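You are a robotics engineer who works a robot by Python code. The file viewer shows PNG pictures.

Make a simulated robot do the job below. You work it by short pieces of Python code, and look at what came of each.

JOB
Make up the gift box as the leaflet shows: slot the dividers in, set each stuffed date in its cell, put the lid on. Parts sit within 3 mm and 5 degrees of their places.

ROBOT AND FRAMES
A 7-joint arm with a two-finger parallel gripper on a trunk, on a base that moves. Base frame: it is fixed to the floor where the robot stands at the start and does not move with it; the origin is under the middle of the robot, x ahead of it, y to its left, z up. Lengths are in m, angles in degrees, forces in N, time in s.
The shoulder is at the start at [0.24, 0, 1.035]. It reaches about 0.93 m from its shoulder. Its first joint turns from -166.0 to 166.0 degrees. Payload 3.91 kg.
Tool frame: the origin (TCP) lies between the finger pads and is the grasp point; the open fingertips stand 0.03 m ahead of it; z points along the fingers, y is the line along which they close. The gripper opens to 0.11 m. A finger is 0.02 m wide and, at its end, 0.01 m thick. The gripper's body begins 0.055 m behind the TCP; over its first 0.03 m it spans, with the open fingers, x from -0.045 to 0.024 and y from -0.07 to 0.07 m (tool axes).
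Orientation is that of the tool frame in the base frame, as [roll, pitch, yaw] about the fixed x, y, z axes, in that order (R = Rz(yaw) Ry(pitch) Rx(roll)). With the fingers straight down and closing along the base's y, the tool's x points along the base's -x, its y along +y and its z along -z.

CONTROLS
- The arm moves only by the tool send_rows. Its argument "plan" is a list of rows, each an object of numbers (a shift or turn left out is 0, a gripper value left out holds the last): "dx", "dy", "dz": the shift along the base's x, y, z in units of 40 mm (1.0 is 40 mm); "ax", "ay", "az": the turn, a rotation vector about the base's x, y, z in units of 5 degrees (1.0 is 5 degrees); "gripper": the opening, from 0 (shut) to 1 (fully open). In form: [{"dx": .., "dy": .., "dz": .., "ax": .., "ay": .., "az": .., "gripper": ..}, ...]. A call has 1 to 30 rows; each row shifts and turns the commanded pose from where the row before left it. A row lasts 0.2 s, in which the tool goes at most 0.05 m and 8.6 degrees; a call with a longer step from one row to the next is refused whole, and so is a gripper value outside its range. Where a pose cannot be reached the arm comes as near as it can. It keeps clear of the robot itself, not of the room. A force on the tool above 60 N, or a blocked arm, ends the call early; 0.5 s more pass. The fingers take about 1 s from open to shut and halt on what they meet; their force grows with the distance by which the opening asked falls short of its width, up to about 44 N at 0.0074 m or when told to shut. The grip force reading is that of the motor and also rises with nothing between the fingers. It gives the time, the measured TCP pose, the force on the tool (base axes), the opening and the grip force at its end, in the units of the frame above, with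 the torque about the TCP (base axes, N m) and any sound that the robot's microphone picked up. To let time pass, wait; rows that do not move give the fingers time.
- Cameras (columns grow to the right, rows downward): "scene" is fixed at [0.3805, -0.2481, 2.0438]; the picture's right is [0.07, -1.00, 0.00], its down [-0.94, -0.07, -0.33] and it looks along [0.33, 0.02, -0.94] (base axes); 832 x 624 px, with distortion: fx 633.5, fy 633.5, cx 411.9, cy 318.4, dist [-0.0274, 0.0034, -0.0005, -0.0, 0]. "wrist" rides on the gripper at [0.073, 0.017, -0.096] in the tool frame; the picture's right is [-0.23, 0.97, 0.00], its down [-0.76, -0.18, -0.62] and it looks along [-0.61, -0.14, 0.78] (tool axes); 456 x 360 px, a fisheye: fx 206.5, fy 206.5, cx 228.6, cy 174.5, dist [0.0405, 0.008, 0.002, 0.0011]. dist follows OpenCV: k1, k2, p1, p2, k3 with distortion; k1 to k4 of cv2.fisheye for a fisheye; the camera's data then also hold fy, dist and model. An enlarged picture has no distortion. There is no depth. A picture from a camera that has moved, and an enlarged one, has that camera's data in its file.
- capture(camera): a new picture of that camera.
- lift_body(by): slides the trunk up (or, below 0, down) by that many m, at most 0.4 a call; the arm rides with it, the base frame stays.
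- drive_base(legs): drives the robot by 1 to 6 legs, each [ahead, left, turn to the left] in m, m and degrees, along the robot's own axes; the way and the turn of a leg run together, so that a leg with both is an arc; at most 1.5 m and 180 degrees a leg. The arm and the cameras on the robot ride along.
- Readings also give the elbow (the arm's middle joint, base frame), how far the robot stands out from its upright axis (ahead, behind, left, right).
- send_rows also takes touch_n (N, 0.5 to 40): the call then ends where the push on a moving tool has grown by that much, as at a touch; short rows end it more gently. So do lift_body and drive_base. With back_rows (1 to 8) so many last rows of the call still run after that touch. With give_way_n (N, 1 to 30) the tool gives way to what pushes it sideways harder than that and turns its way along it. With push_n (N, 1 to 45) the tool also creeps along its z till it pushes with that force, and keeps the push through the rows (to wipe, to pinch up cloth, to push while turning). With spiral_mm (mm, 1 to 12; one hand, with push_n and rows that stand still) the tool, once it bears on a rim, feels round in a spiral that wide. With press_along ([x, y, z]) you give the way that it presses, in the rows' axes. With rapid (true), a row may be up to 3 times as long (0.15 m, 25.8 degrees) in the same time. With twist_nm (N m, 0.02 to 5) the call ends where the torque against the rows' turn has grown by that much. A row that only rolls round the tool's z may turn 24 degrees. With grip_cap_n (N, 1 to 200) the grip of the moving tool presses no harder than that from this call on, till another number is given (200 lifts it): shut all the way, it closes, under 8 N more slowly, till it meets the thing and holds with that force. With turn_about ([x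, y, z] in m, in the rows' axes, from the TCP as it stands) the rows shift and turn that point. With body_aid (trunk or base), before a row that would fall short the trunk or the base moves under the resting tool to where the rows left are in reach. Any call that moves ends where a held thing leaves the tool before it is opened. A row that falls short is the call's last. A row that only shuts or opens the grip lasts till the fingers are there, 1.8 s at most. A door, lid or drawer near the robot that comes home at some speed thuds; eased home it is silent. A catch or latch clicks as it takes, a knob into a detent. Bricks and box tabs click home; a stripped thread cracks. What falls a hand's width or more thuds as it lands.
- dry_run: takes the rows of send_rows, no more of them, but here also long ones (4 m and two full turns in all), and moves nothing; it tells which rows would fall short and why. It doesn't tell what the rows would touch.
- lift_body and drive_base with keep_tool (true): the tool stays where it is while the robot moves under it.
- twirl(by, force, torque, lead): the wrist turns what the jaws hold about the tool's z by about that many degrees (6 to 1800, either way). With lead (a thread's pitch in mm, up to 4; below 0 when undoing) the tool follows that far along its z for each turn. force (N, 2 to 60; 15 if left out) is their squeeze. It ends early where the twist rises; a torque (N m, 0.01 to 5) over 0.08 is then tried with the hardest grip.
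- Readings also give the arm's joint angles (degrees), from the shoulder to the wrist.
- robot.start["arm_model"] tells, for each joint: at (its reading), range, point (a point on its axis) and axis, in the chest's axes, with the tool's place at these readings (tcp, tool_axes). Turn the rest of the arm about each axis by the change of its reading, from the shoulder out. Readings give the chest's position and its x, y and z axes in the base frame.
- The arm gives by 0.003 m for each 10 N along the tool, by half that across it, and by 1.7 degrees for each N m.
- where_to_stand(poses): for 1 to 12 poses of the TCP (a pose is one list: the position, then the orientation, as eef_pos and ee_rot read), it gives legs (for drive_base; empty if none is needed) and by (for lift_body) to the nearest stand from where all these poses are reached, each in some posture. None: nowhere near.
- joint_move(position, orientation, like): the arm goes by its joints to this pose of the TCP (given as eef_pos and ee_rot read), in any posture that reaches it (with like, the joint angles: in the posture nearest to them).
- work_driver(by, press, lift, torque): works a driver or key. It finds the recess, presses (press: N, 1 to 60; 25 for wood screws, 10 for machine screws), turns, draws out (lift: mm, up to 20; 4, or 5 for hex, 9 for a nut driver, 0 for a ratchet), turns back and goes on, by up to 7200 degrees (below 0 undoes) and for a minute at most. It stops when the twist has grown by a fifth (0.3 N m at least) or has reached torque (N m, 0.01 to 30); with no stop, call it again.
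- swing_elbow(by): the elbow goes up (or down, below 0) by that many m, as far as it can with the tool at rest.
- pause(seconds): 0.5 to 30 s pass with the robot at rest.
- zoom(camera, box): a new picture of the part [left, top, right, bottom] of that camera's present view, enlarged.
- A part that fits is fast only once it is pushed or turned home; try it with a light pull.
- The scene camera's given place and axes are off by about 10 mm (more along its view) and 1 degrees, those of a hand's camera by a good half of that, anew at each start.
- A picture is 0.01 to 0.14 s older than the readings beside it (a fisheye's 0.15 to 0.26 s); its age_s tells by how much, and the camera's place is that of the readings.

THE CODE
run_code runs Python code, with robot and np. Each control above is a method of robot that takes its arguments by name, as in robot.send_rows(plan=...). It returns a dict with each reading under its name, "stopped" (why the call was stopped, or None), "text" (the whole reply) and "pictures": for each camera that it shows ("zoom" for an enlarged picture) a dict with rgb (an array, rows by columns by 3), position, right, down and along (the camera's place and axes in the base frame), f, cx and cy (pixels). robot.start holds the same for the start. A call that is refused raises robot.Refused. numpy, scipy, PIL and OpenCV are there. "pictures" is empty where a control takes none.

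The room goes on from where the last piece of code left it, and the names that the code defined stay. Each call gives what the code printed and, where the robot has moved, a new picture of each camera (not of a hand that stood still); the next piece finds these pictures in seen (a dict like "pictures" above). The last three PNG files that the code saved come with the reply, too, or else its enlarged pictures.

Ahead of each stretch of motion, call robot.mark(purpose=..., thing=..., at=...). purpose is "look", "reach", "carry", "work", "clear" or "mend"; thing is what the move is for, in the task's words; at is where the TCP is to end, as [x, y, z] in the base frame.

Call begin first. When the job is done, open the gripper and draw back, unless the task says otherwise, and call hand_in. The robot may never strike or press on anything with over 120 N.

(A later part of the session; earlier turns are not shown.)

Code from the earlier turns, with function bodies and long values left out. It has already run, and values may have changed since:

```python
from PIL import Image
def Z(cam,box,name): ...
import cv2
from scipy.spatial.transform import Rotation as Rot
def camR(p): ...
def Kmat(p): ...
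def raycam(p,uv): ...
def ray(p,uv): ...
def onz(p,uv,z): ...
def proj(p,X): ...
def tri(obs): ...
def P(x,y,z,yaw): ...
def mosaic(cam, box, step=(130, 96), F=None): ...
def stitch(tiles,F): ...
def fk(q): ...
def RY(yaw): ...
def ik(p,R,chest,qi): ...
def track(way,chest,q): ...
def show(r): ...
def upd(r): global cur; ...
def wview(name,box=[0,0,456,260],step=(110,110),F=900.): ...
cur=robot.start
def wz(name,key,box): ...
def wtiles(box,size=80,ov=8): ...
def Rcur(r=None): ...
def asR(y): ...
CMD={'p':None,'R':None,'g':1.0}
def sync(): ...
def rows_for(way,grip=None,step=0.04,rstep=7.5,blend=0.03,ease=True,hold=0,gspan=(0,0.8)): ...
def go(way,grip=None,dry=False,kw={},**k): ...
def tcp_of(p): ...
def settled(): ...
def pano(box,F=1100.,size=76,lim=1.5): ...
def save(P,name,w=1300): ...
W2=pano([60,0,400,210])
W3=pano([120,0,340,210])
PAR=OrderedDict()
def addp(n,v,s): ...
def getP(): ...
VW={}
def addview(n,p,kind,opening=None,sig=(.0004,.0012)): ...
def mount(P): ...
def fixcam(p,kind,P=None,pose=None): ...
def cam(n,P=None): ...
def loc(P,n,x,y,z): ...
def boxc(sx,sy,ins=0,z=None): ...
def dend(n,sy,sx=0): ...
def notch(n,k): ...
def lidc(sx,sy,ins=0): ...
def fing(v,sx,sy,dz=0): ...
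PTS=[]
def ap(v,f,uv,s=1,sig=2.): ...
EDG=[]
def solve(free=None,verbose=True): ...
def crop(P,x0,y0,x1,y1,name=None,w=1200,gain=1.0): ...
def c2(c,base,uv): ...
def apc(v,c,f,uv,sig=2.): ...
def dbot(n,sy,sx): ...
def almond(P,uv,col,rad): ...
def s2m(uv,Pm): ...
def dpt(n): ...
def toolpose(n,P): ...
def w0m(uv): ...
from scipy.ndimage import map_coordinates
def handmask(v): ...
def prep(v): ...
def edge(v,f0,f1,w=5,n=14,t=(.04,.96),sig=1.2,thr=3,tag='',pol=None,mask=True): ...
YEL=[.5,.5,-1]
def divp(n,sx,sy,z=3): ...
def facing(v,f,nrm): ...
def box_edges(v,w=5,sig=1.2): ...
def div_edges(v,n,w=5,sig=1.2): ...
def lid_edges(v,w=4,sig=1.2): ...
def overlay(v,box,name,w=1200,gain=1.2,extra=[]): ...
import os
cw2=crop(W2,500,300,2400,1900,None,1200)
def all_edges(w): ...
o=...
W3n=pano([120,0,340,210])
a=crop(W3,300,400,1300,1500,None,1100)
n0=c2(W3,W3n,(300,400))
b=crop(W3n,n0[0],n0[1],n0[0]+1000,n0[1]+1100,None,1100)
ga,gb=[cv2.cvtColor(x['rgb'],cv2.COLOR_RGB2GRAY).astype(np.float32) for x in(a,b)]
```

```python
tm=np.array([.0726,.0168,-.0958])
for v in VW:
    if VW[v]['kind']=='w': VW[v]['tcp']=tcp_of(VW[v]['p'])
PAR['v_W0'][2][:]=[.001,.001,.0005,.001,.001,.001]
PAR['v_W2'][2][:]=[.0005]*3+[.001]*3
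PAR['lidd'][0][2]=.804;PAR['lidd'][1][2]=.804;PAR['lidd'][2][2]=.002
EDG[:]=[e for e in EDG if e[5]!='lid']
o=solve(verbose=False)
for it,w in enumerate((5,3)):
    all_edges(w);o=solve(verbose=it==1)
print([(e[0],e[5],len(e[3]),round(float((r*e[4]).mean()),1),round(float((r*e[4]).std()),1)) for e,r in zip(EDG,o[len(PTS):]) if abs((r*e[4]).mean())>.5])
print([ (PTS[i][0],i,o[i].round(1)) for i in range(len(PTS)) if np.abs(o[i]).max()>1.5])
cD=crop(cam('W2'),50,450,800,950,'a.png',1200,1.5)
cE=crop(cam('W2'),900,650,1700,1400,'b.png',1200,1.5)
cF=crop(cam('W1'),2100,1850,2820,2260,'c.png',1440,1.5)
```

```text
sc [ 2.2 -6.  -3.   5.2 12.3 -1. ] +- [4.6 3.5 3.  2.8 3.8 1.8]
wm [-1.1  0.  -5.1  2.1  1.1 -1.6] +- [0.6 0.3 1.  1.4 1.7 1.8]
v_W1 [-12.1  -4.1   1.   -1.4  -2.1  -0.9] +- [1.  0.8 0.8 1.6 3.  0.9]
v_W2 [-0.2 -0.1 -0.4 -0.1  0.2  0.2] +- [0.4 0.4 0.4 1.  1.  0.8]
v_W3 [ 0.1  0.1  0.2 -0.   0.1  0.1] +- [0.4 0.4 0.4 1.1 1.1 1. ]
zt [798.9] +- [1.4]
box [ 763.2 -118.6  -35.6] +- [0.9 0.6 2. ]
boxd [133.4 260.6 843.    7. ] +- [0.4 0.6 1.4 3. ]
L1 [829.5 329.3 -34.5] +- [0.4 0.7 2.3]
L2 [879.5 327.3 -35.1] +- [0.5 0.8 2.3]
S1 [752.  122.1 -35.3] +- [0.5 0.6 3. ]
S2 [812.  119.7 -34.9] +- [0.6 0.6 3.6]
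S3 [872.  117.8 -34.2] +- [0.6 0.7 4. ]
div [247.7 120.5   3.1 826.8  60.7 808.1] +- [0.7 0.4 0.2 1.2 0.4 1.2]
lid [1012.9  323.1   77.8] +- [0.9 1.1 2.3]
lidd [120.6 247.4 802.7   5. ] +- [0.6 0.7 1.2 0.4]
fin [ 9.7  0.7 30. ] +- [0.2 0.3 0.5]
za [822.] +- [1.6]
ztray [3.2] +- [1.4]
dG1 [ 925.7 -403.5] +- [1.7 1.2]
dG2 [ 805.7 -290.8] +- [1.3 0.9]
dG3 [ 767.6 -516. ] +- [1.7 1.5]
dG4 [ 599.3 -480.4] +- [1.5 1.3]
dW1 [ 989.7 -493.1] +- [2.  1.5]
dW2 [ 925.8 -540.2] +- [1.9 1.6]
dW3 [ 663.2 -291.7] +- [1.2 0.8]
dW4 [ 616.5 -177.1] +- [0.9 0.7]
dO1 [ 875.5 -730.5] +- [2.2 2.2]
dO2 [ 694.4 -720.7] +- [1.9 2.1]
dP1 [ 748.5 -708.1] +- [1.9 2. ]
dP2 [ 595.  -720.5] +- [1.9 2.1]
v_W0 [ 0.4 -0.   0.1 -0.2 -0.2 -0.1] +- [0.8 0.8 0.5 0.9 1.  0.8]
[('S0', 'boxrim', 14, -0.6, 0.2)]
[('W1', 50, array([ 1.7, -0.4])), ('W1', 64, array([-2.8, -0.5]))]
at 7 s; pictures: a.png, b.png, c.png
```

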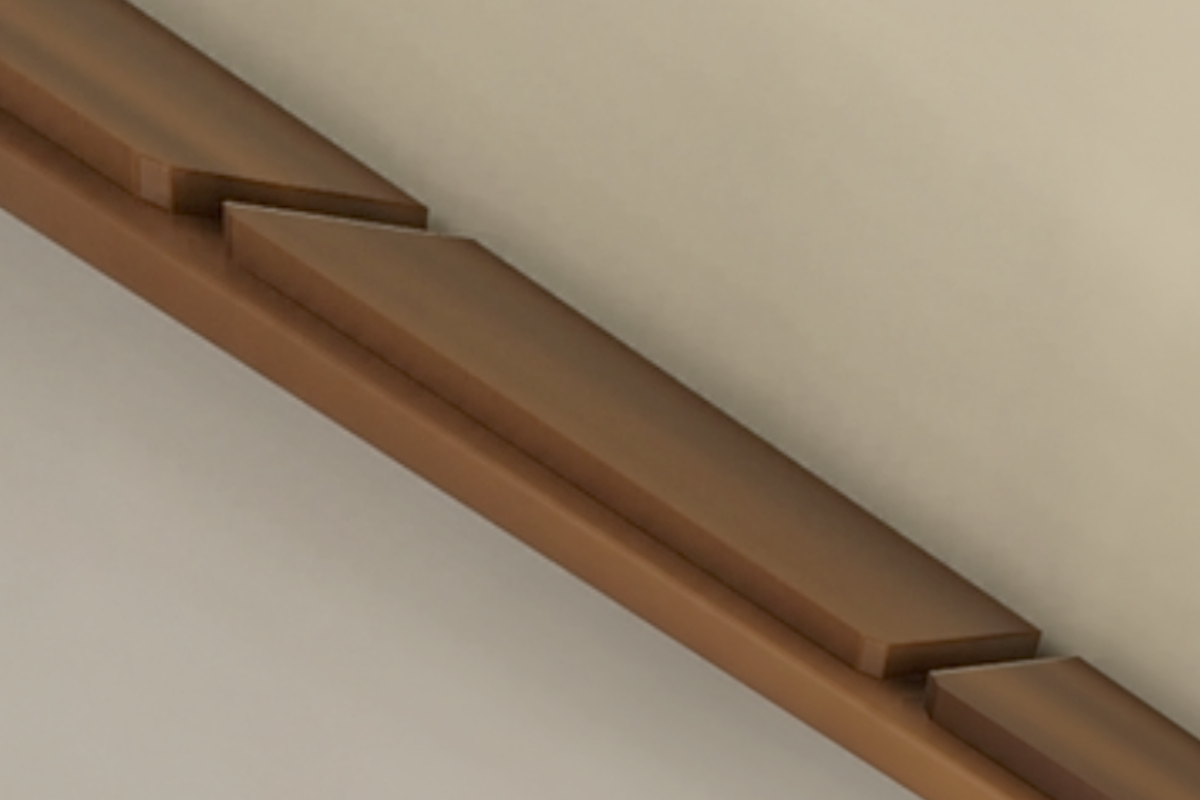

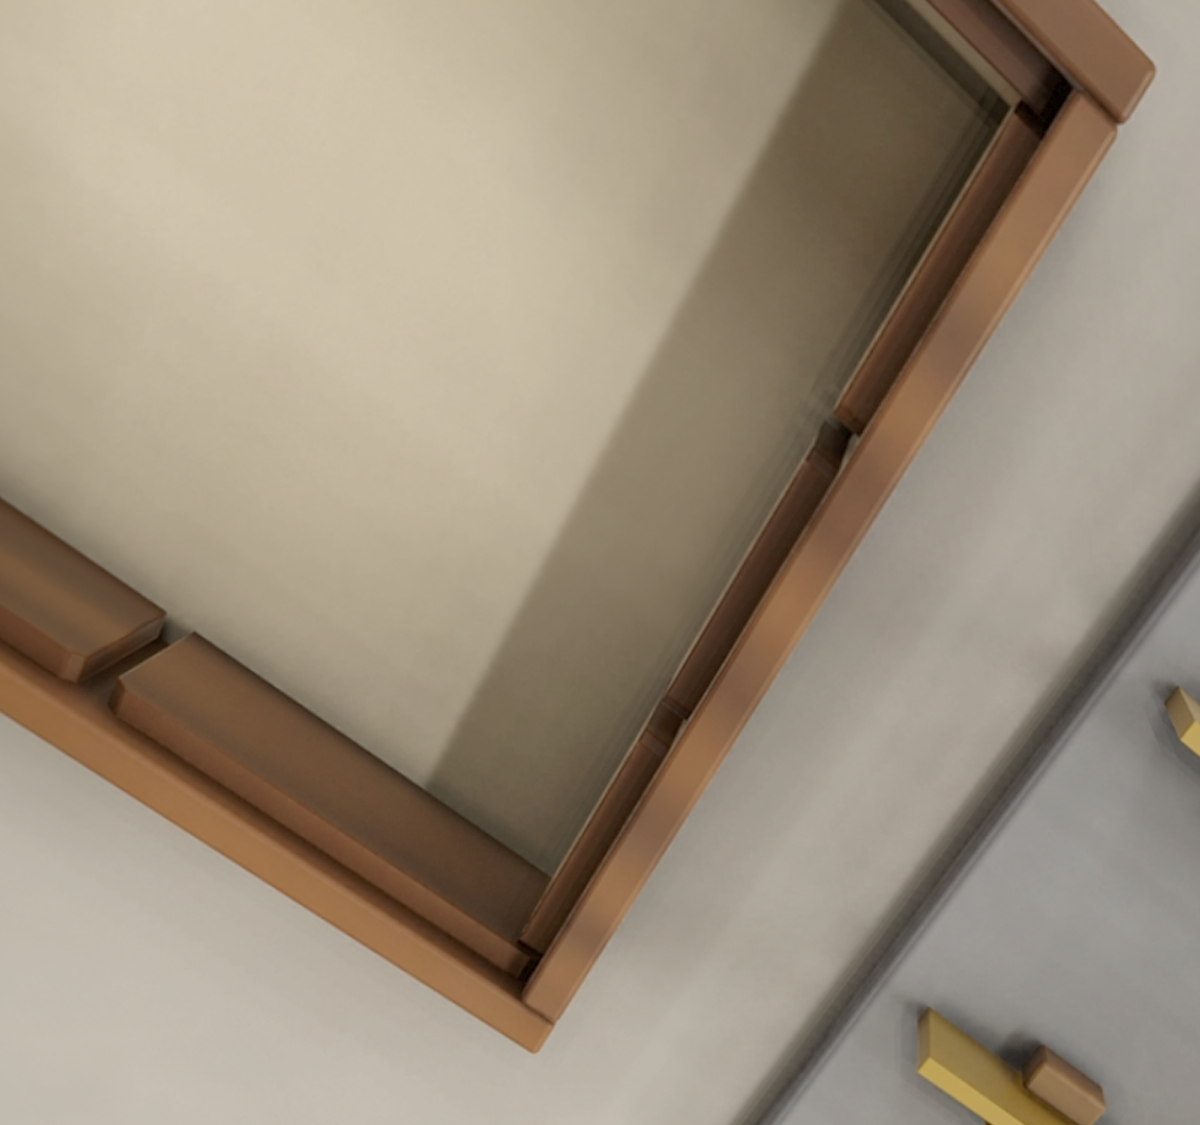

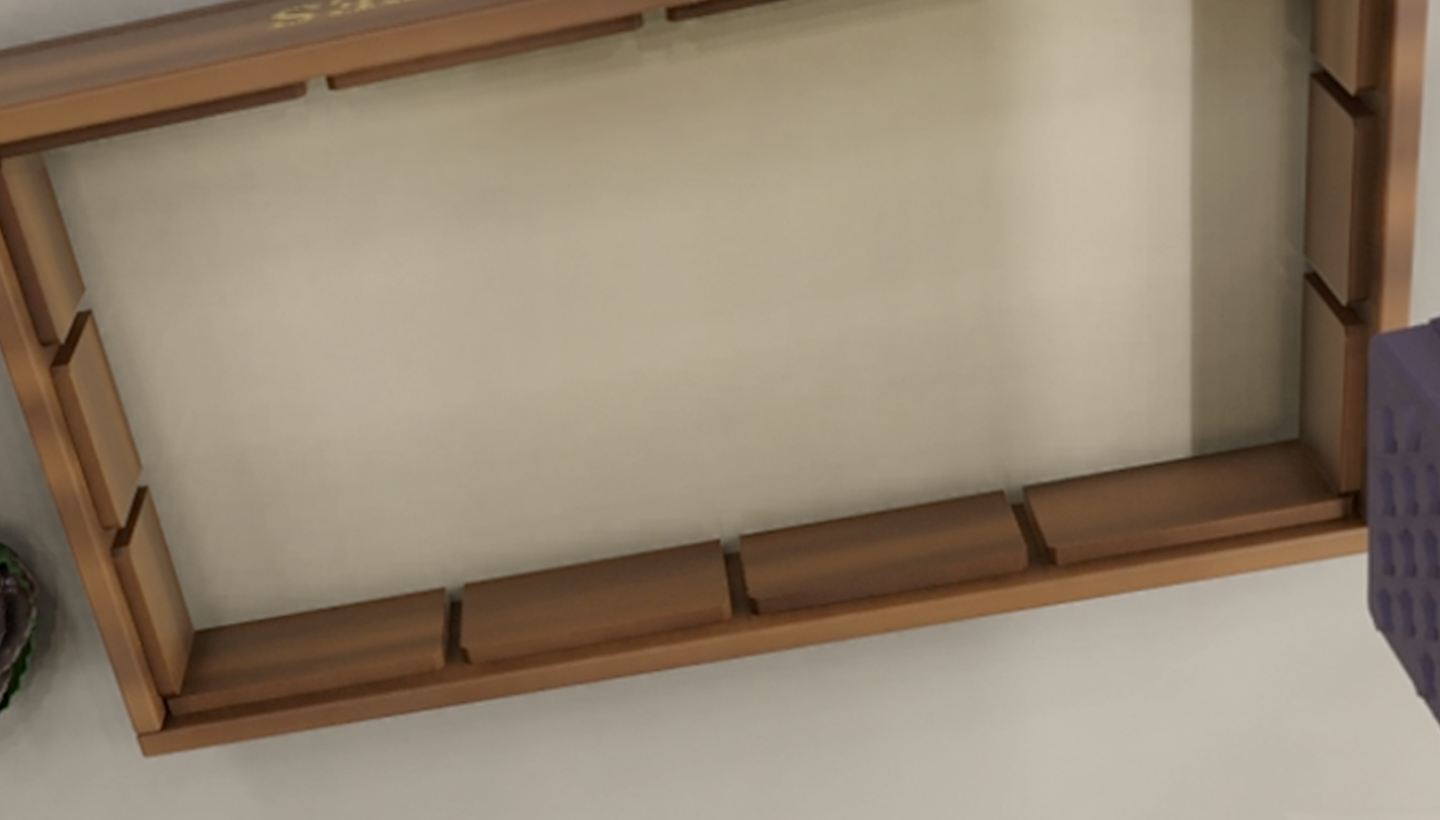

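```python
addp('lin',[.056,.1195,.835,.803,.004,.0607,.0385,.002,.002],[.003,.003,.005,.005,.002,.002,.002,.002,.002]) # hx,hy,ztop,zfloor,slot,py,px,chamfer w,chamfer h
def lb(k,s,lev,sx=1,wall=0):
    def f(P):
        l=P['lin'];x=sx*(l[0] if not wall else P['boxd'][0]/2-P['boxd'][3])
        return loc(P,'box',x,k*l[5]+s*(l[4]/2+(l[7] if lev==2 else 0)),[l[3],l[2]-l[8],l[2]][lev])
    return f
def le(k,s,lev,sy,wall=0):
    def f(P):
        l=P['lin'];y=sy*(l[1] if not wall else P['boxd'][1]/2-P['boxd'][3])
        return loc(P,'box',k*l[6]/2+s*(l[4]/2+(l[7] if lev==2 else 0)),y,[l[3],l[2]-l[8],l[2]][lev])
    return f
def lc(sx,sy,lev=0): return lambda P:loc(P,'box',sx*P['lin'][0],sy*P['lin'][1],P['lin'][3 if lev==0 else 2])
for c,f,uv in [(cD,lb(-1,-1,0),(428,208)),(cD,lb(-1,1,0),(473,239)),(cD,lb(0,-1,0),(1040,631)),(cD,lb(0,1,0),(1077,657)),(cE,lb(1,-1,0),(165,612)),(cE,lb(1,1,0),(191,634)),(cE,lc(1,1),(551,877)),
  (cD,lb(-1,-1,2),(140,157)),(cD,lb(-1,-1,1),(173,168)),(cD,lb(-1,-1,2,1,1),(138,197)),(cD,lb(-1,-1,1,1,1),(174,211)),(cD,lb(0,-1,2),(863,636)),(cD,lb(0,-1,1),(887,643)),(cD,lb(0,-1,2,1,1),(860,668)),(cD,lb(0,-1,1,1,1),(883,677)),
  (cE,lb(1,-1,2),(66,651)),(cE,lb(1,-1,1),(83,655)),(cD,lb(-1,1,1),(226,203)),(cD,lb(0,1,1),(931,673)),(cE,boxc(1,1,1),(522,1000)),(cE,boxc(-1,1,1),(1076,88)),(cE,lc(-1,1,2),(1018,103)),(cE,lc(1,1,2),(520,940))]: apc('W2',c,f,uv,3)
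for f,uv in [(lb(-1,-1,0),(444,588)),(lb(-1,1,0),(464,584)),(lb(0,-1,0),(719,540)),(lb(0,1,0),(740,536)),(lb(1,-1,0),(1003,491)),(lb(1,1,0),(1024,487)),(lc(1,-1),(194,632)),(lc(1,1),(1298,440)),
  (le(-1,-1,0,-1),(85,288)),(le(-1,1,0,-1),(91,311)),(le(1,-1,0,-1),(142,467)),(le(1,1,0,-1),(147,487)),(le(-1,-1,0,1),(1312,52)),(le(-1,1,0,1),(1311,76)),(le(1,-1,0,1),(1305,255)),(le(1,1,0,1),(1304,276)),(lc(1,-1,2),(180,694)),(lc(1,1,2),(1341,494)),(boxc(1,-1,1),(163,729))]: apc('W1',cF,f,uv,3)
for f,uv in [(lb(1,1,0),(281,161)),(lb(1,-1,0),(290,162)),(lb(0,1,0),(442,176)),(lb(0,-1,0),(451,177)),(lb(-1,1,0),(605,192)),(lb(-1,-1,0),(614,193)),(lc(1,1),(130,147)),(lc(1,-1),(768,208))]: ap('pb',f,uv,1,2)
o=solve()
print([ (PTS[i][0],i,o[i].round(1)) for i in range(len(PTS)) if np.abs(o[i]).max()>1.5])
```

```text
sc [ 3.3 -5.6 -2.3  4.8 13.3 -0.9] +- [4.3 3.4 2.9 2.6 3.5 1.8]
wm [-1.3 -0.  -4.9  2.   1.8 -1.5] +- [0.5 0.3 1.  1.3 1.6 1.8]
v_W1 [-12.2  -4.    0.8  -1.6  -2.9  -0.6] +- [1.  0.7 0.7 1.6 2.8 0.9]
v_W2 [-0.2 -0.1 -0.4 -0.4  0.2  0.1] +- [0.4 0.4 0.4 0.9 1.  0.8]
v_W3 [0.1 0.1 0.1 0.1 0.2 0.1] +- [0.4 0.4 0.4 1.1 1.1 1. ]
zt [798.5] +- [1.3]
box [ 763.4 -118.5  -35.4] +- [0.8 0.6 1.9]
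boxd [133.6 260.7 842.4   6.1] +- [0.4 0.6 1.2 0.2]
L1 [829.5 329.3 -34.5] +- [0.4 0.7 2.3]
L2 [879.5 327.4 -35. ] +- [0.5 0.8 2.2]
S1 [752.1 122.2 -35.2] +- [0.5 0.6 2.9]
S2 [812.  119.8 -34.6] +- [0.5 0.6 3.5]
S3 [872.  117.8 -33.7] +- [0.6 0.7 4. ]
div [247.6 120.6   3.1 826.4  60.7 807.7] +- [0.7 0.4 0.2 1.1 0.4 1.2]
lid [1012.8  323.    78. ] +- [0.9 1.1 2.3]
lidd [120.6 247.4 802.5   5. ] +- [0.6 0.6 1.2 0.4]
fin [ 9.7  0.6 30. ] +- [0.2 0.3 0.5]
za [821.] +- [1.5]
ztray [3.2] +- [1.4]
dG1 [ 926.1 -403.7] +- [1.6 1.2]
dG2 [ 806.  -290.9] +- [1.3 0.9]
dG3 [ 768.  -516.4] +- [1.6 1.4]
dG4 [ 599.5 -480.8] +- [1.4 1.3]
dW1 [ 990.2 -493.5] +- [1.9 1.4]
dW2 [ 926.3 -540.6] +- [1.9 1.5]
dW3 [ 663.4 -291.8] +- [1.1 0.8]
dW4 [ 616.7 -177.1] +- [0.9 0.7]
dO1 [ 876.  -731.2] +- [2.1 2.1]
dO2 [ 694.7 -721.4] +- [1.9 2. ]
dP1 [ 748.9 -708.7] +- [1.9 1.9]
dP2 [ 595.2 -721.2] +- [1.8 2. ]
v_W0 [ 0.4 -0.   0.2 -0.1 -0.3 -0.1] +- [0.8 0.8 0.5 0.9 0.9 0.8]
lin [ 56.9 120.5 836.7 807.8   4.1  60.8  39.    1.6   1.1] +- [0.2 0.3 1.3 1.3 0.1 0.2 0.4 0.2 0.4]
[('W1', 43, array([-1.5,  0.6])), ('W1', 50, array([ 1.6, -0.4])), ('W1', 64, array([-2.8, -0.5])), ('W2', 112, array([-0.1, -1.8])), ('W2', 126, array([ 1.3, -1.6])), ('W2', 127, array([-1.5,  2. ])), ('W1', 145, array([-0.6,  1.6]))]
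at 7 s; pictures: none, as the robot has not moved
```

```python
def resync(verbose=True):
    p=robot.capture(camera='wrist')['pictures']['wrist'];x,R=tcp_of(p)
    if verbose: print('  cam tcp',x,R.as_euler('xyz',degrees=True).round(2),'vs cmd mm',((x-CMD['p'])*1000).round(1),'deg',np.degrees((R*CMD['R'].inv()).as_rotvec()).round(2),'| eef-cam',((np.array(cur['eef_pos'])-x)*1000).round(1))
    CMD['p']=x;CMD['R']=R;return p
resync()
P=getP();L=P['L2'];yawd=270+np.degrees(L[2])
tgt=[L[0],L[1],0.843]
robot.mark(purpose='reach',thing='first long divider',at=tgt)
r=go([([L[0]-.002,L[1]+.002,0.863],yawd),(tgt,yawd)],step=0.015,blend=0.012,hold=1)
resync()
Wg=pano([180,0,300,200]);save(crop(Wg,0,0,Wg['rgb'].shape[1],Wg['rgb'].shape[0]),'a.png')
```

```text
cam tcp [0.8607 0.3494 0.8663] [179.86  -0.15 -91.92] vs cmd mm [-1.3 -0.6  1.3] deg [-0.15  0.15 -0.22] | eef-cam [-0.3 -0.5  1.3]
t 8.5 pos [0.8795, 0.3279, 0.8432] rot [-179.8, 0.4, -91.9] F [0.0, 0.0, -0.8] M [0.02, 0.0, 0.02] open 0.0328 gf 0.1 stop None
  q [-79.6, 92.0, 89.2, 108.1, 88.4, 90.0, 63.5] base [0.2092, 0.1196, -0.1] chest [0.3469, 0.1192, 1.0326] {}
  err mm [0.  0.5 0.2] deg [ 0.39 -0.21  0.1 ]
  cam tcp [0.8794 0.3275 0.8439] [-179.77    0.41  -91.95] vs cmd mm [-0.1  0.2  0.9] deg [ 0.4  -0.24  0.05] | eef-cam [ 0.1  0.4 -0.7]
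at 9 s; pictures: scene, wrist, a.png
```

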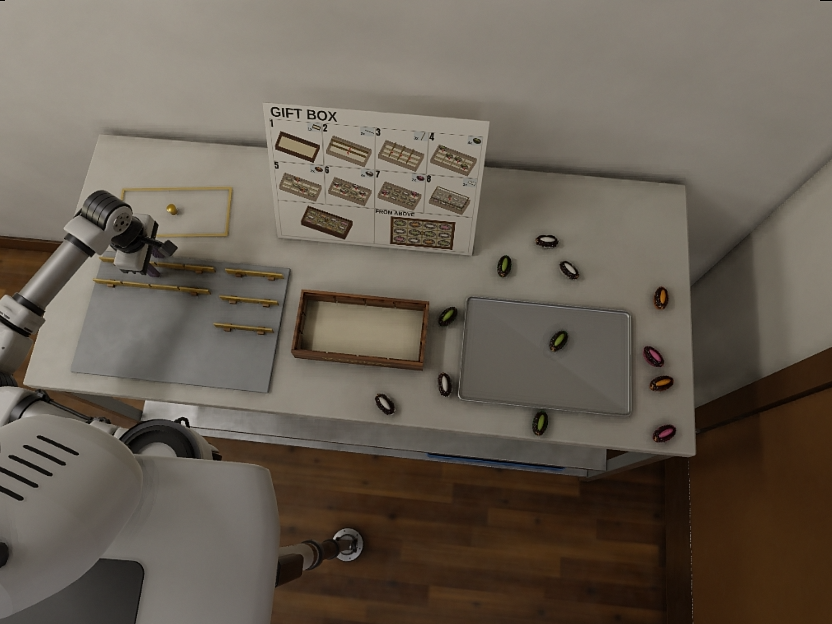

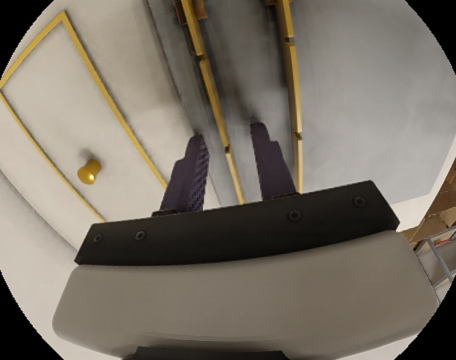

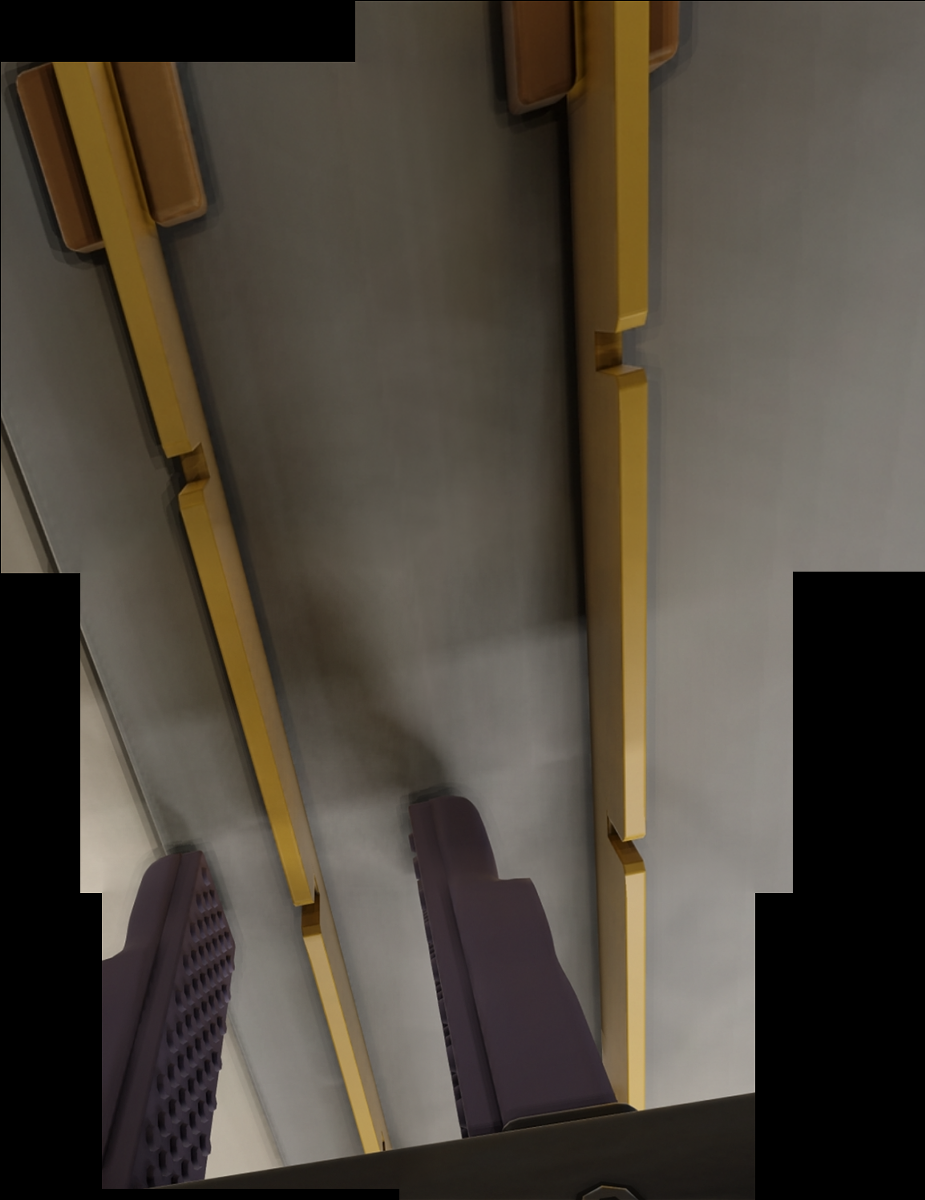

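```python
addview('W4',Wg,'w',0.033);addview('W3n',W3n,'w',0.033)
PAR['v_W3'][2][:]=[.001]*3+[.002]*3
def tiles(v,Xs,half=60,out=400,gain=1.3,name='a.png',ncol=3,marks=None):
    c=cam(v) if isinstance(v,str) else v;cs=[];ims=[]
    for X in Xs:
        u=proj(c,X)[0];cr=crop(c,u[0]-half,u[1]-half,u[0]+half,u[1]+half,None,out,gain);cs.append(cr);im=cv2.resize(cr['rgb'],(out,out)) if cr['rgb'].shape[:2]!=(out,out) else cr['rgb'].copy()
        if marks is not None:
            for m in proj(cr,marks):
                if 0<m[0]<out and 0<m[1]<out: cv2.circle(im,(int(m[0]*8),int(m[1]*8)),12,(0,255,255),-1,cv2.LINE_AA,3)
        ims.append(im)
    while len(ims)%ncol: ims.append(np.zeros_like(ims[0]))
    Image.fromarray(np.vstack([np.hstack(ims[i:i+ncol]) for i in range(0,len(ims),ncol)])).save(name);return cs
addp('nt',[.00365,.00205,.0011,.0095],[.001,.0005,.001,.002]) # notch half width top, half width, chamfer h, depth
def nc(n,k,s,sx,lev=2): return lambda P:loc(P,n,sx*P['div'][2]/2,k*P['div'][4]+s*P['nt'][0 if lev==2 else 1],P['div'][3]-[P['nt'][3],P['nt'][2],0][lev])
P=getP()
mk=np.array([nc(n,k,s,sx)(P) for n in('L1','L2') for k in(-1,0,1) for s in(1,-1) for sx in(1,-1)])
t4=tiles('W4',[notch(n,k)(P) for n,k in[('L2',-1),('L2',0),('L1',-1),('L1',0)]],60,500,1.3,'a.png',2,mk)
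t3=tiles('W3n',[notch(n,k)(P) for n,k in[('L2',-1),('L2',0),('L1',-1),('L1',0)]],60,500,1.3,'b.png',2,mk)
```

```text
at 9 s; pictures: a.png, b.png
```

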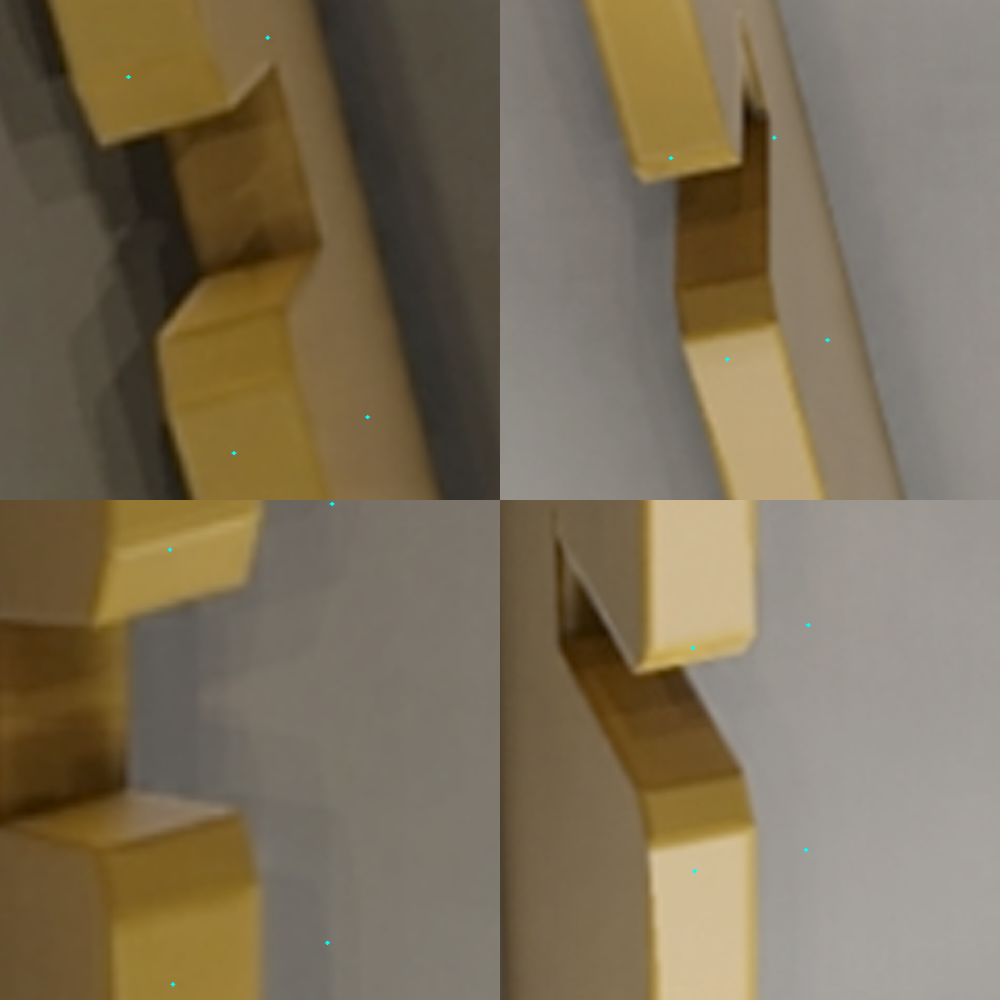

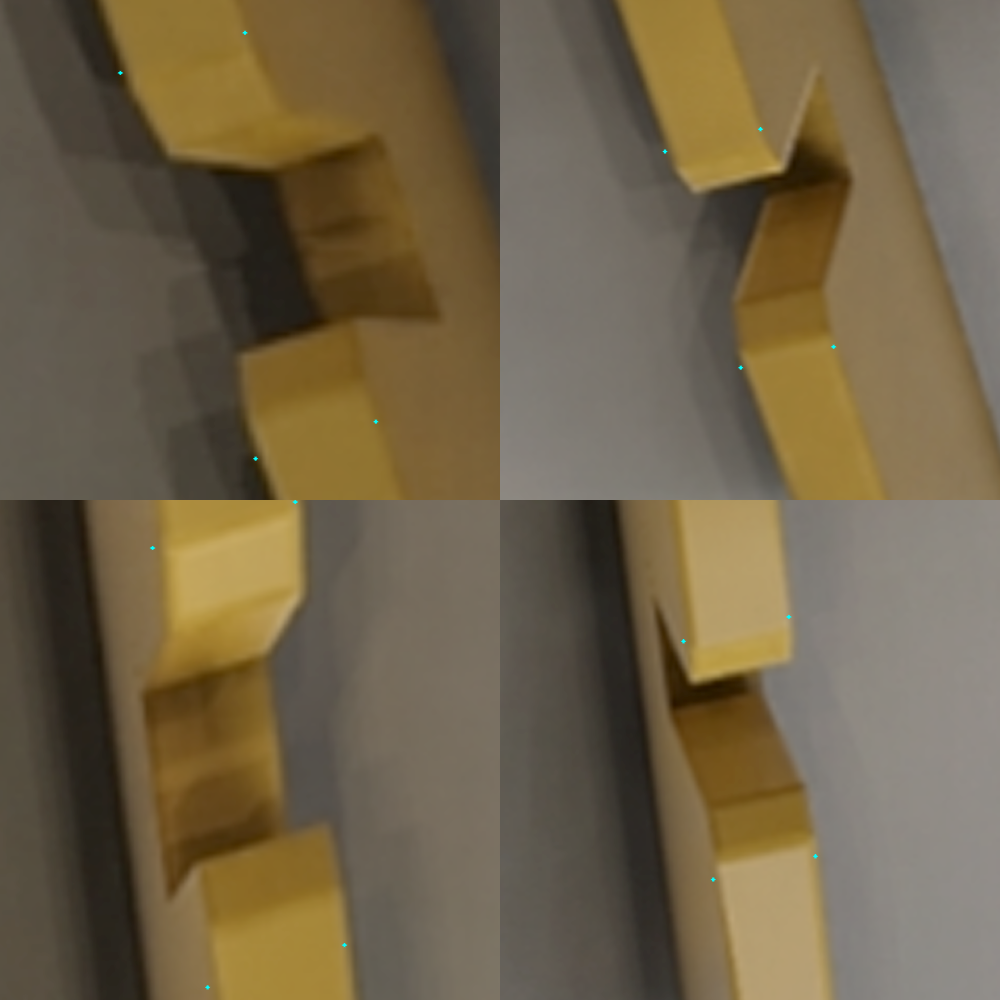

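```python
def addt(v,T,i,ncol,size,items,sig=5):
    off=np.array([i%ncol,i//ncol])*size
    for f,uv in items: apc(v,T[i],f,np.array(uv)-off,sig)
def NI(n,k,l): return [(nc(n,k,s,sx,lev),uv) for lev,s,sx,uv in l]
addt('W4',t4,0,2,500,NI('L2',-1,[(1,-1,1,(104,146)),(1,-1,-1,(230,108)),(1,1,1,(160,341)),(1,1,-1,(288,305)),(2,1,1,(178,412)),(2,1,-1,(303,378)),(0,-1,-1,(276,63)),(0,1,-1,(322,241))]))
addt('W4',t4,1,2,500,NI('L2',0,[(1,-1,1,(643,183)),(1,-1,-1,(741,163)),(1,1,1,(677,294)),(1,1,-1,(770,273)),(2,1,1,(685,344)),(2,1,-1,(778,322)),(0,-1,-1,(741,15)),(0,1,-1,(768,115))]))
addt('W4',t4,2,2,500,NI('L1',-1,[(1,-1,1,(96,624)),(1,-1,-1,(247,582)),(2,-1,1,(112,560)),(2,-1,-1,(260,520)),(1,1,1,(100,853)),(1,1,-1,(243,812)),(2,1,1,(112,922)),(2,1,-1,(260,882))]))
addt('W4',t4,3,2,500,NI('L1',0,[(1,-1,1,(637,673)),(1,-1,-1,(750,650)),(1,1,1,(640,793)),(1,1,-1,(743,771)),(2,1,1,(650,848)),(2,1,-1,(755,824)),(0,1,1,(560,648))]))
addt('W3n',t3,0,2,500,NI('L2',-1,[(1,-1,1,(170,156)),(1,-1,-1,(287,120)),(1,1,1,(241,353)),(1,1,-1,(358,319)),(0,-1,-1,(381,134)),(0,1,-1,(440,320))]))
addt('W3n',t3,1,2,500,NI('L2',0,[(1,-1,1,(693,191)),(1,-1,-1,(783,171)),(1,1,1,(735,301)),(1,1,-1,(825,284)),(2,1,1,(742,352)),(2,1,-1,(832,334)),(0,-1,-1,(818,66)),(0,1,-1,(850,180))]))
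addt('W3n',t3,2,2,500,NI('L1',-1,[(1,-1,1,(170,630)),(1,-1,-1,(305,590)),(2,-1,1,(167,560)),(2,-1,-1,(303,521)),(1,1,1,(200,863)),(1,1,-1,(329,825)),(0,-1,1,(142,693)),(0,1,1,(168,902))]))
addt('W3n',t3,3,2,500,NI('L1',0,[(1,-1,1,(692,683)),(1,-1,-1,(791,660)),(1,1,1,(711,808)),(1,1,-1,(805,786)),(2,1,1,(720,865)),(2,1,-1,(815,843)),(0,-1,1,(655,598)),(0,1,1,(672,712))]))
for v in('W2','W3n','W4'): PAR['v_'+v][2][:]=[.0007]*3+[.0015]*3
PAR['v_W3'][2][:]=[.003]*3+[.005]*3
o=solve(verbose=False)
for v in('W3n','W4'):
    for n in('L1','L2'): div_edges(v,n,4)
o=solve()
print([ (PTS[i][0],i,o[i].round(1)) for i in range(len(PTS)) if np.abs(o[i]).max()>1.8])
P=getP();x,R=toolpose('W4',P)
for k in(-2,0,2): print('in tool',R.T@(notch('L2',k)(P)-x)*1000)
```

```text
sc [ 3.2 -6.5 -2.   5.5 13.3 -1.4] +- [4.4 3.4 2.9 2.6 3.5 1.9]
wm [-1.3  0.1 -4.8  2.4  0.8 -0.9] +- [0.5 0.3 1.  1.3 1.6 1.9]
v_W1 [-12.1  -4.2   0.9  -1.1  -2.   -0.6] +- [1.1 0.8 0.7 1.6 2.9 1. ]
v_W2 [-0.1 -0.2 -0.4 -0.9  0.3  0. ] +- [0.5 0.5 0.5 1.3 1.4 1. ]
v_W3 [ 0.7 -0.2  0.1  0.4  1.   0.4] +- [0.5 0.5 0.5 2.9 2.9 1.7]
zt [798.4] +- [1.3]
box [ 763.6 -118.7  -36. ] +- [0.9 0.6 2. ]
boxd [133.6 260.8 842.2   6.1] +- [0.4 0.6 1.2 0.2]
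L1 [830.1 329.4 -35.3] +- [0.5 0.7 2.1]
L2 [880.1 327.6 -35.8] +- [0.5 0.7 2. ]
S1 [752.4 122.2 -35.9] +- [0.5 0.6 3. ]
S2 [812.4 119.7 -35.4] +- [0.6 0.7 3.6]
S3 [872.5 117.7 -34.5] +- [0.6 0.8 4. ]
div [247.9 120.6   3.  826.3  61.1 807.5] +- [0.7 0.4 0.  1.1 0.2 1.2]
lid [1013.5  323.2   77. ] +- [0.9 1.1 2.5]
lidd [120.7 247.7 802.2   5. ] +- [0.6 0.7 1.3 0.4]
fin [ 9.7  0.6 30. ] +- [0.2 0.3 0.5]
za [820.9] +- [1.5]
ztray [3.3] +- [1.4]
dG1 [ 926.1 -404. ] +- [1.7 1.2]
dG2 [ 806.1 -291.2] +- [1.3 0.9]
dG3 [ 767.8 -516.6] +- [1.7 1.4]
dG4 [ 599.3 -481. ] +- [1.5 1.3]
dW1 [ 990.1 -493.8] +- [2.  1.4]
dW2 [ 926.2 -541. ] +- [1.9 1.5]
dW3 [ 663.4 -292. ] +- [1.2 0.9]
dW4 [ 616.8 -177.2] +- [1.  0.8]
dO1 [ 875.7 -731.4] +- [2.2 2.1]
dO2 [ 694.5 -721.6] +- [2. 2.]
dP1 [ 748.6 -709. ] +- [2. 2.]
dP2 [ 594.9 -721.4] +- [1.9 2. ]
v_W0 [ 0.1  0.   0.1 -0.  -0.1 -0.1] +- [0.8 0.8 0.5 0.9 0.9 0.8]
lin [ 56.9 120.6 836.5 807.6   4.1  60.8  39.    1.6   1.1] +- [0.2 0.3 1.3 1.3 0.1 0.2 0.4 0.2 0.4]
v_W4 [-0.6  0.3  0.3  0.1  0.6  0.1] +- [0.5 0.5 0.4 1.3 1.4 0.9]
v_W3n [ 0.7 -0.1  0.   0.4 -0.4  0.3] +- [0.5 0.5 0.4 1.4 1.4 1. ]
nt [ 3.   1.9  1.3 10.3] +- [0.  0.  0.1 0.2]
[('W1', 64, array([-3. , -0.4])), ('W2', 127, array([-1.5,  2. ])), ('W4', 159, array([-2. , -0.9]))]
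in tool [122.5704  -1.1208  16.9582]
in tool [ 0.3712 -1.3444 17.8324]
in tool [-121.828    -1.5681   18.7066]
at 9 s; pictures: none, as the robot has not moved
```

```python
def shut(d=(0,0,0),g=0.0,pre=None,kw={},daz=0):
    rows=[]
    if np.linalg.norm(d)>1e-4 or daz:
        rows.append(dict(dx=d[0]/.04,dy=d[1]/.04,dz=d[2]/.04,az=daz/5,gripper=pre if pre is not None else CMD['g']))
    rows+=[dict(gripper=g),dict(dx=0.)]
    r=upd(robot.send_rows(plan=rows,**kw));CMD['p']=CMD['p']+np.array(d);CMD['R']=Rot.from_euler('z',daz,degrees=True)*CMD['R'];CMD['g']=g;return r
r=shut((.0012,0,0),pre=0.18)
assert r['opening']<0.006 and not r['stopped']
P=getP();yb=270+np.degrees(P['box'][2]);slotB=loc(P,'box',P['lin'][6]/2,0,0.886)
robot.mark(purpose='carry',thing='first long divider',at=[slotB[0],slotB[1],0.8435])
x=CMD['p']
r=go([([x[0],x[1],0.905],yawd),([slotB[0],slotB[1],0.905],yb),(slotB,yb)],blend=0.028,hold=2)
resync()
W5=pano([90,0,380,215]);save(W5,'a.png')
S5=robot.zoom(camera='scene',box=[285,265,440,381])['pictures']['zoom'];save(S5,'b.png')
```

```text
t 9.6 pos [0.8798, 0.3272, 0.8429] rot [-179.8, 0.4, -91.9] F [0.5, -0.1, -0.5] M [0.01, -0.01, 0.01] open 0.0022 gf 43.4 stop None
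  q [-79.5, 92.0, 89.2, 107.9, 88.4, 90.0, 63.6] base [0.2092, 0.1196, -0.1] chest [0.3469, 0.1192, 1.0326] {}
t 13.2 pos [0.7842, -0.1192, 0.8838] rot [179.8, -0.2, -91.9] F [0.3, 0.6, 0.1] M [0.0, -0.01, 0.02] open 0.0022 gf 43.9 stop None
  q [-26.1, 101.5, 88.0, 120.7, 78.9, 85.7, -2.3] base [0.2092, 0.1196, -0.1] chest [0.3455, 0.1194, 1.0351] {}
  err mm [ 1.1  0.2 -2.2] deg [-0.19  0.21  0.16]
  cam tcp [ 0.7834 -0.1187  0.8855] [179.82  -0.28 -91.91] vs cmd mm [ 0.3  0.8 -0.5] deg [-0.27  0.19  0.15] | eef-cam [ 0.8 -0.5 -1.7]
at 13 s; pictures: scene, wrist, a.png, b.png
```

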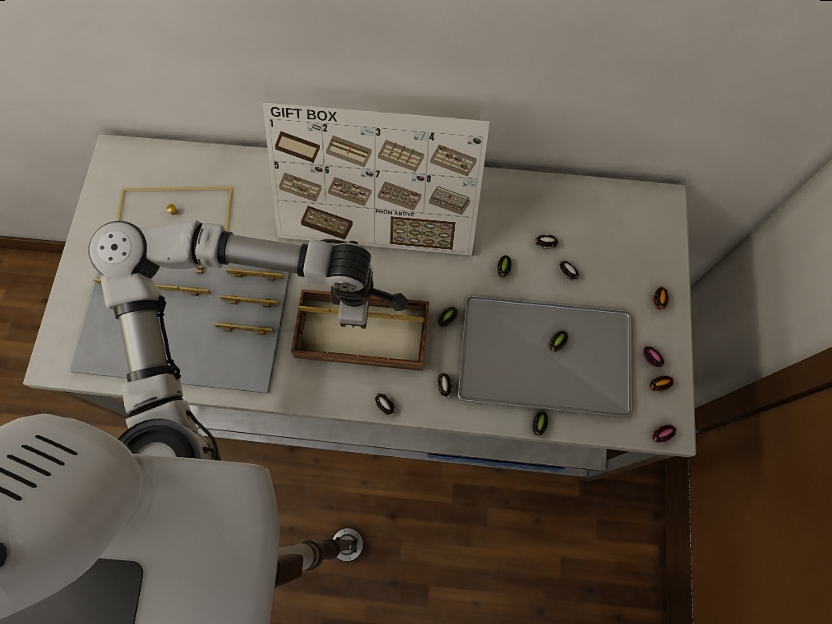

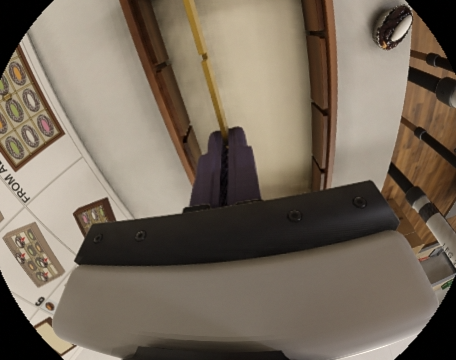

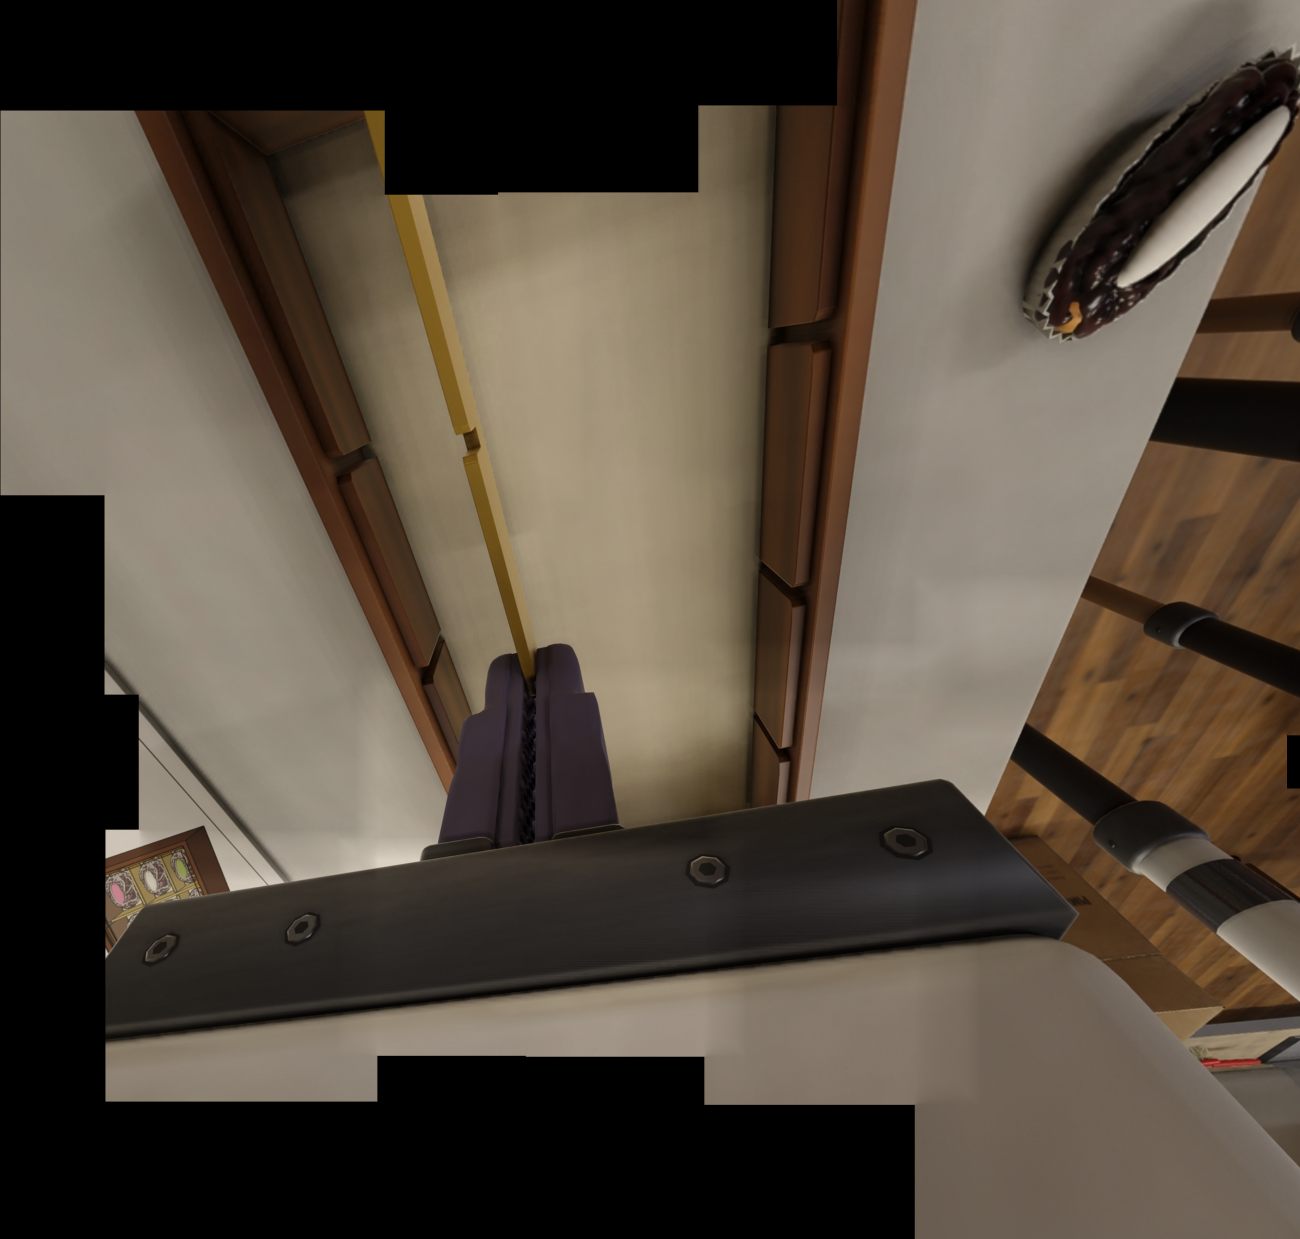

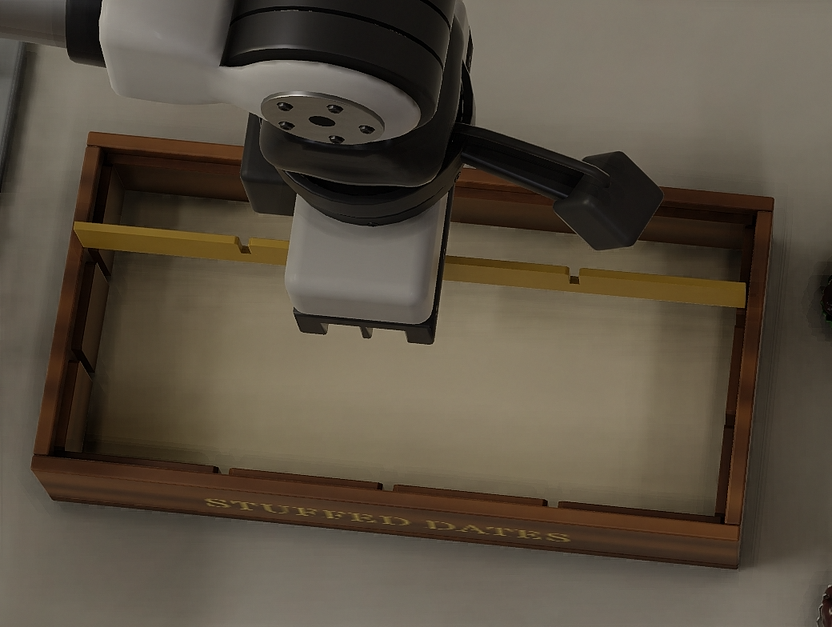

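```python
addview('W5',W5,'w',0.0022,sig=(.0007,.0015))
P=getP()
mk=np.array([lb(k,s,lev,sx)(P) for k in(-1,0,1) for s in(1,-1) for sx in(1,-1) for lev in (0,1)]+[lc(1,-1)(P)])
t5=tiles('W5',[lb(k,0,0,sx)(P)+[0,0,.014] for sx,k in[(1,-1),(-1,-1),(1,0),(-1,0),(-1,1)]]+[lc(1,-1)(P)],95,450,1.5,'a.png',3,mk)
S5r=robot.zoom(camera='scene',box=[370,285,450,345])['pictures']['zoom'];S5l=robot.zoom(camera='scene',box=[280,280,360,340])['pictures']['zoom']
save(S5r,'b.png');save(S5l,'c.png')
```

```text
at 13 s; pictures: a.png, b.png, c.png
```

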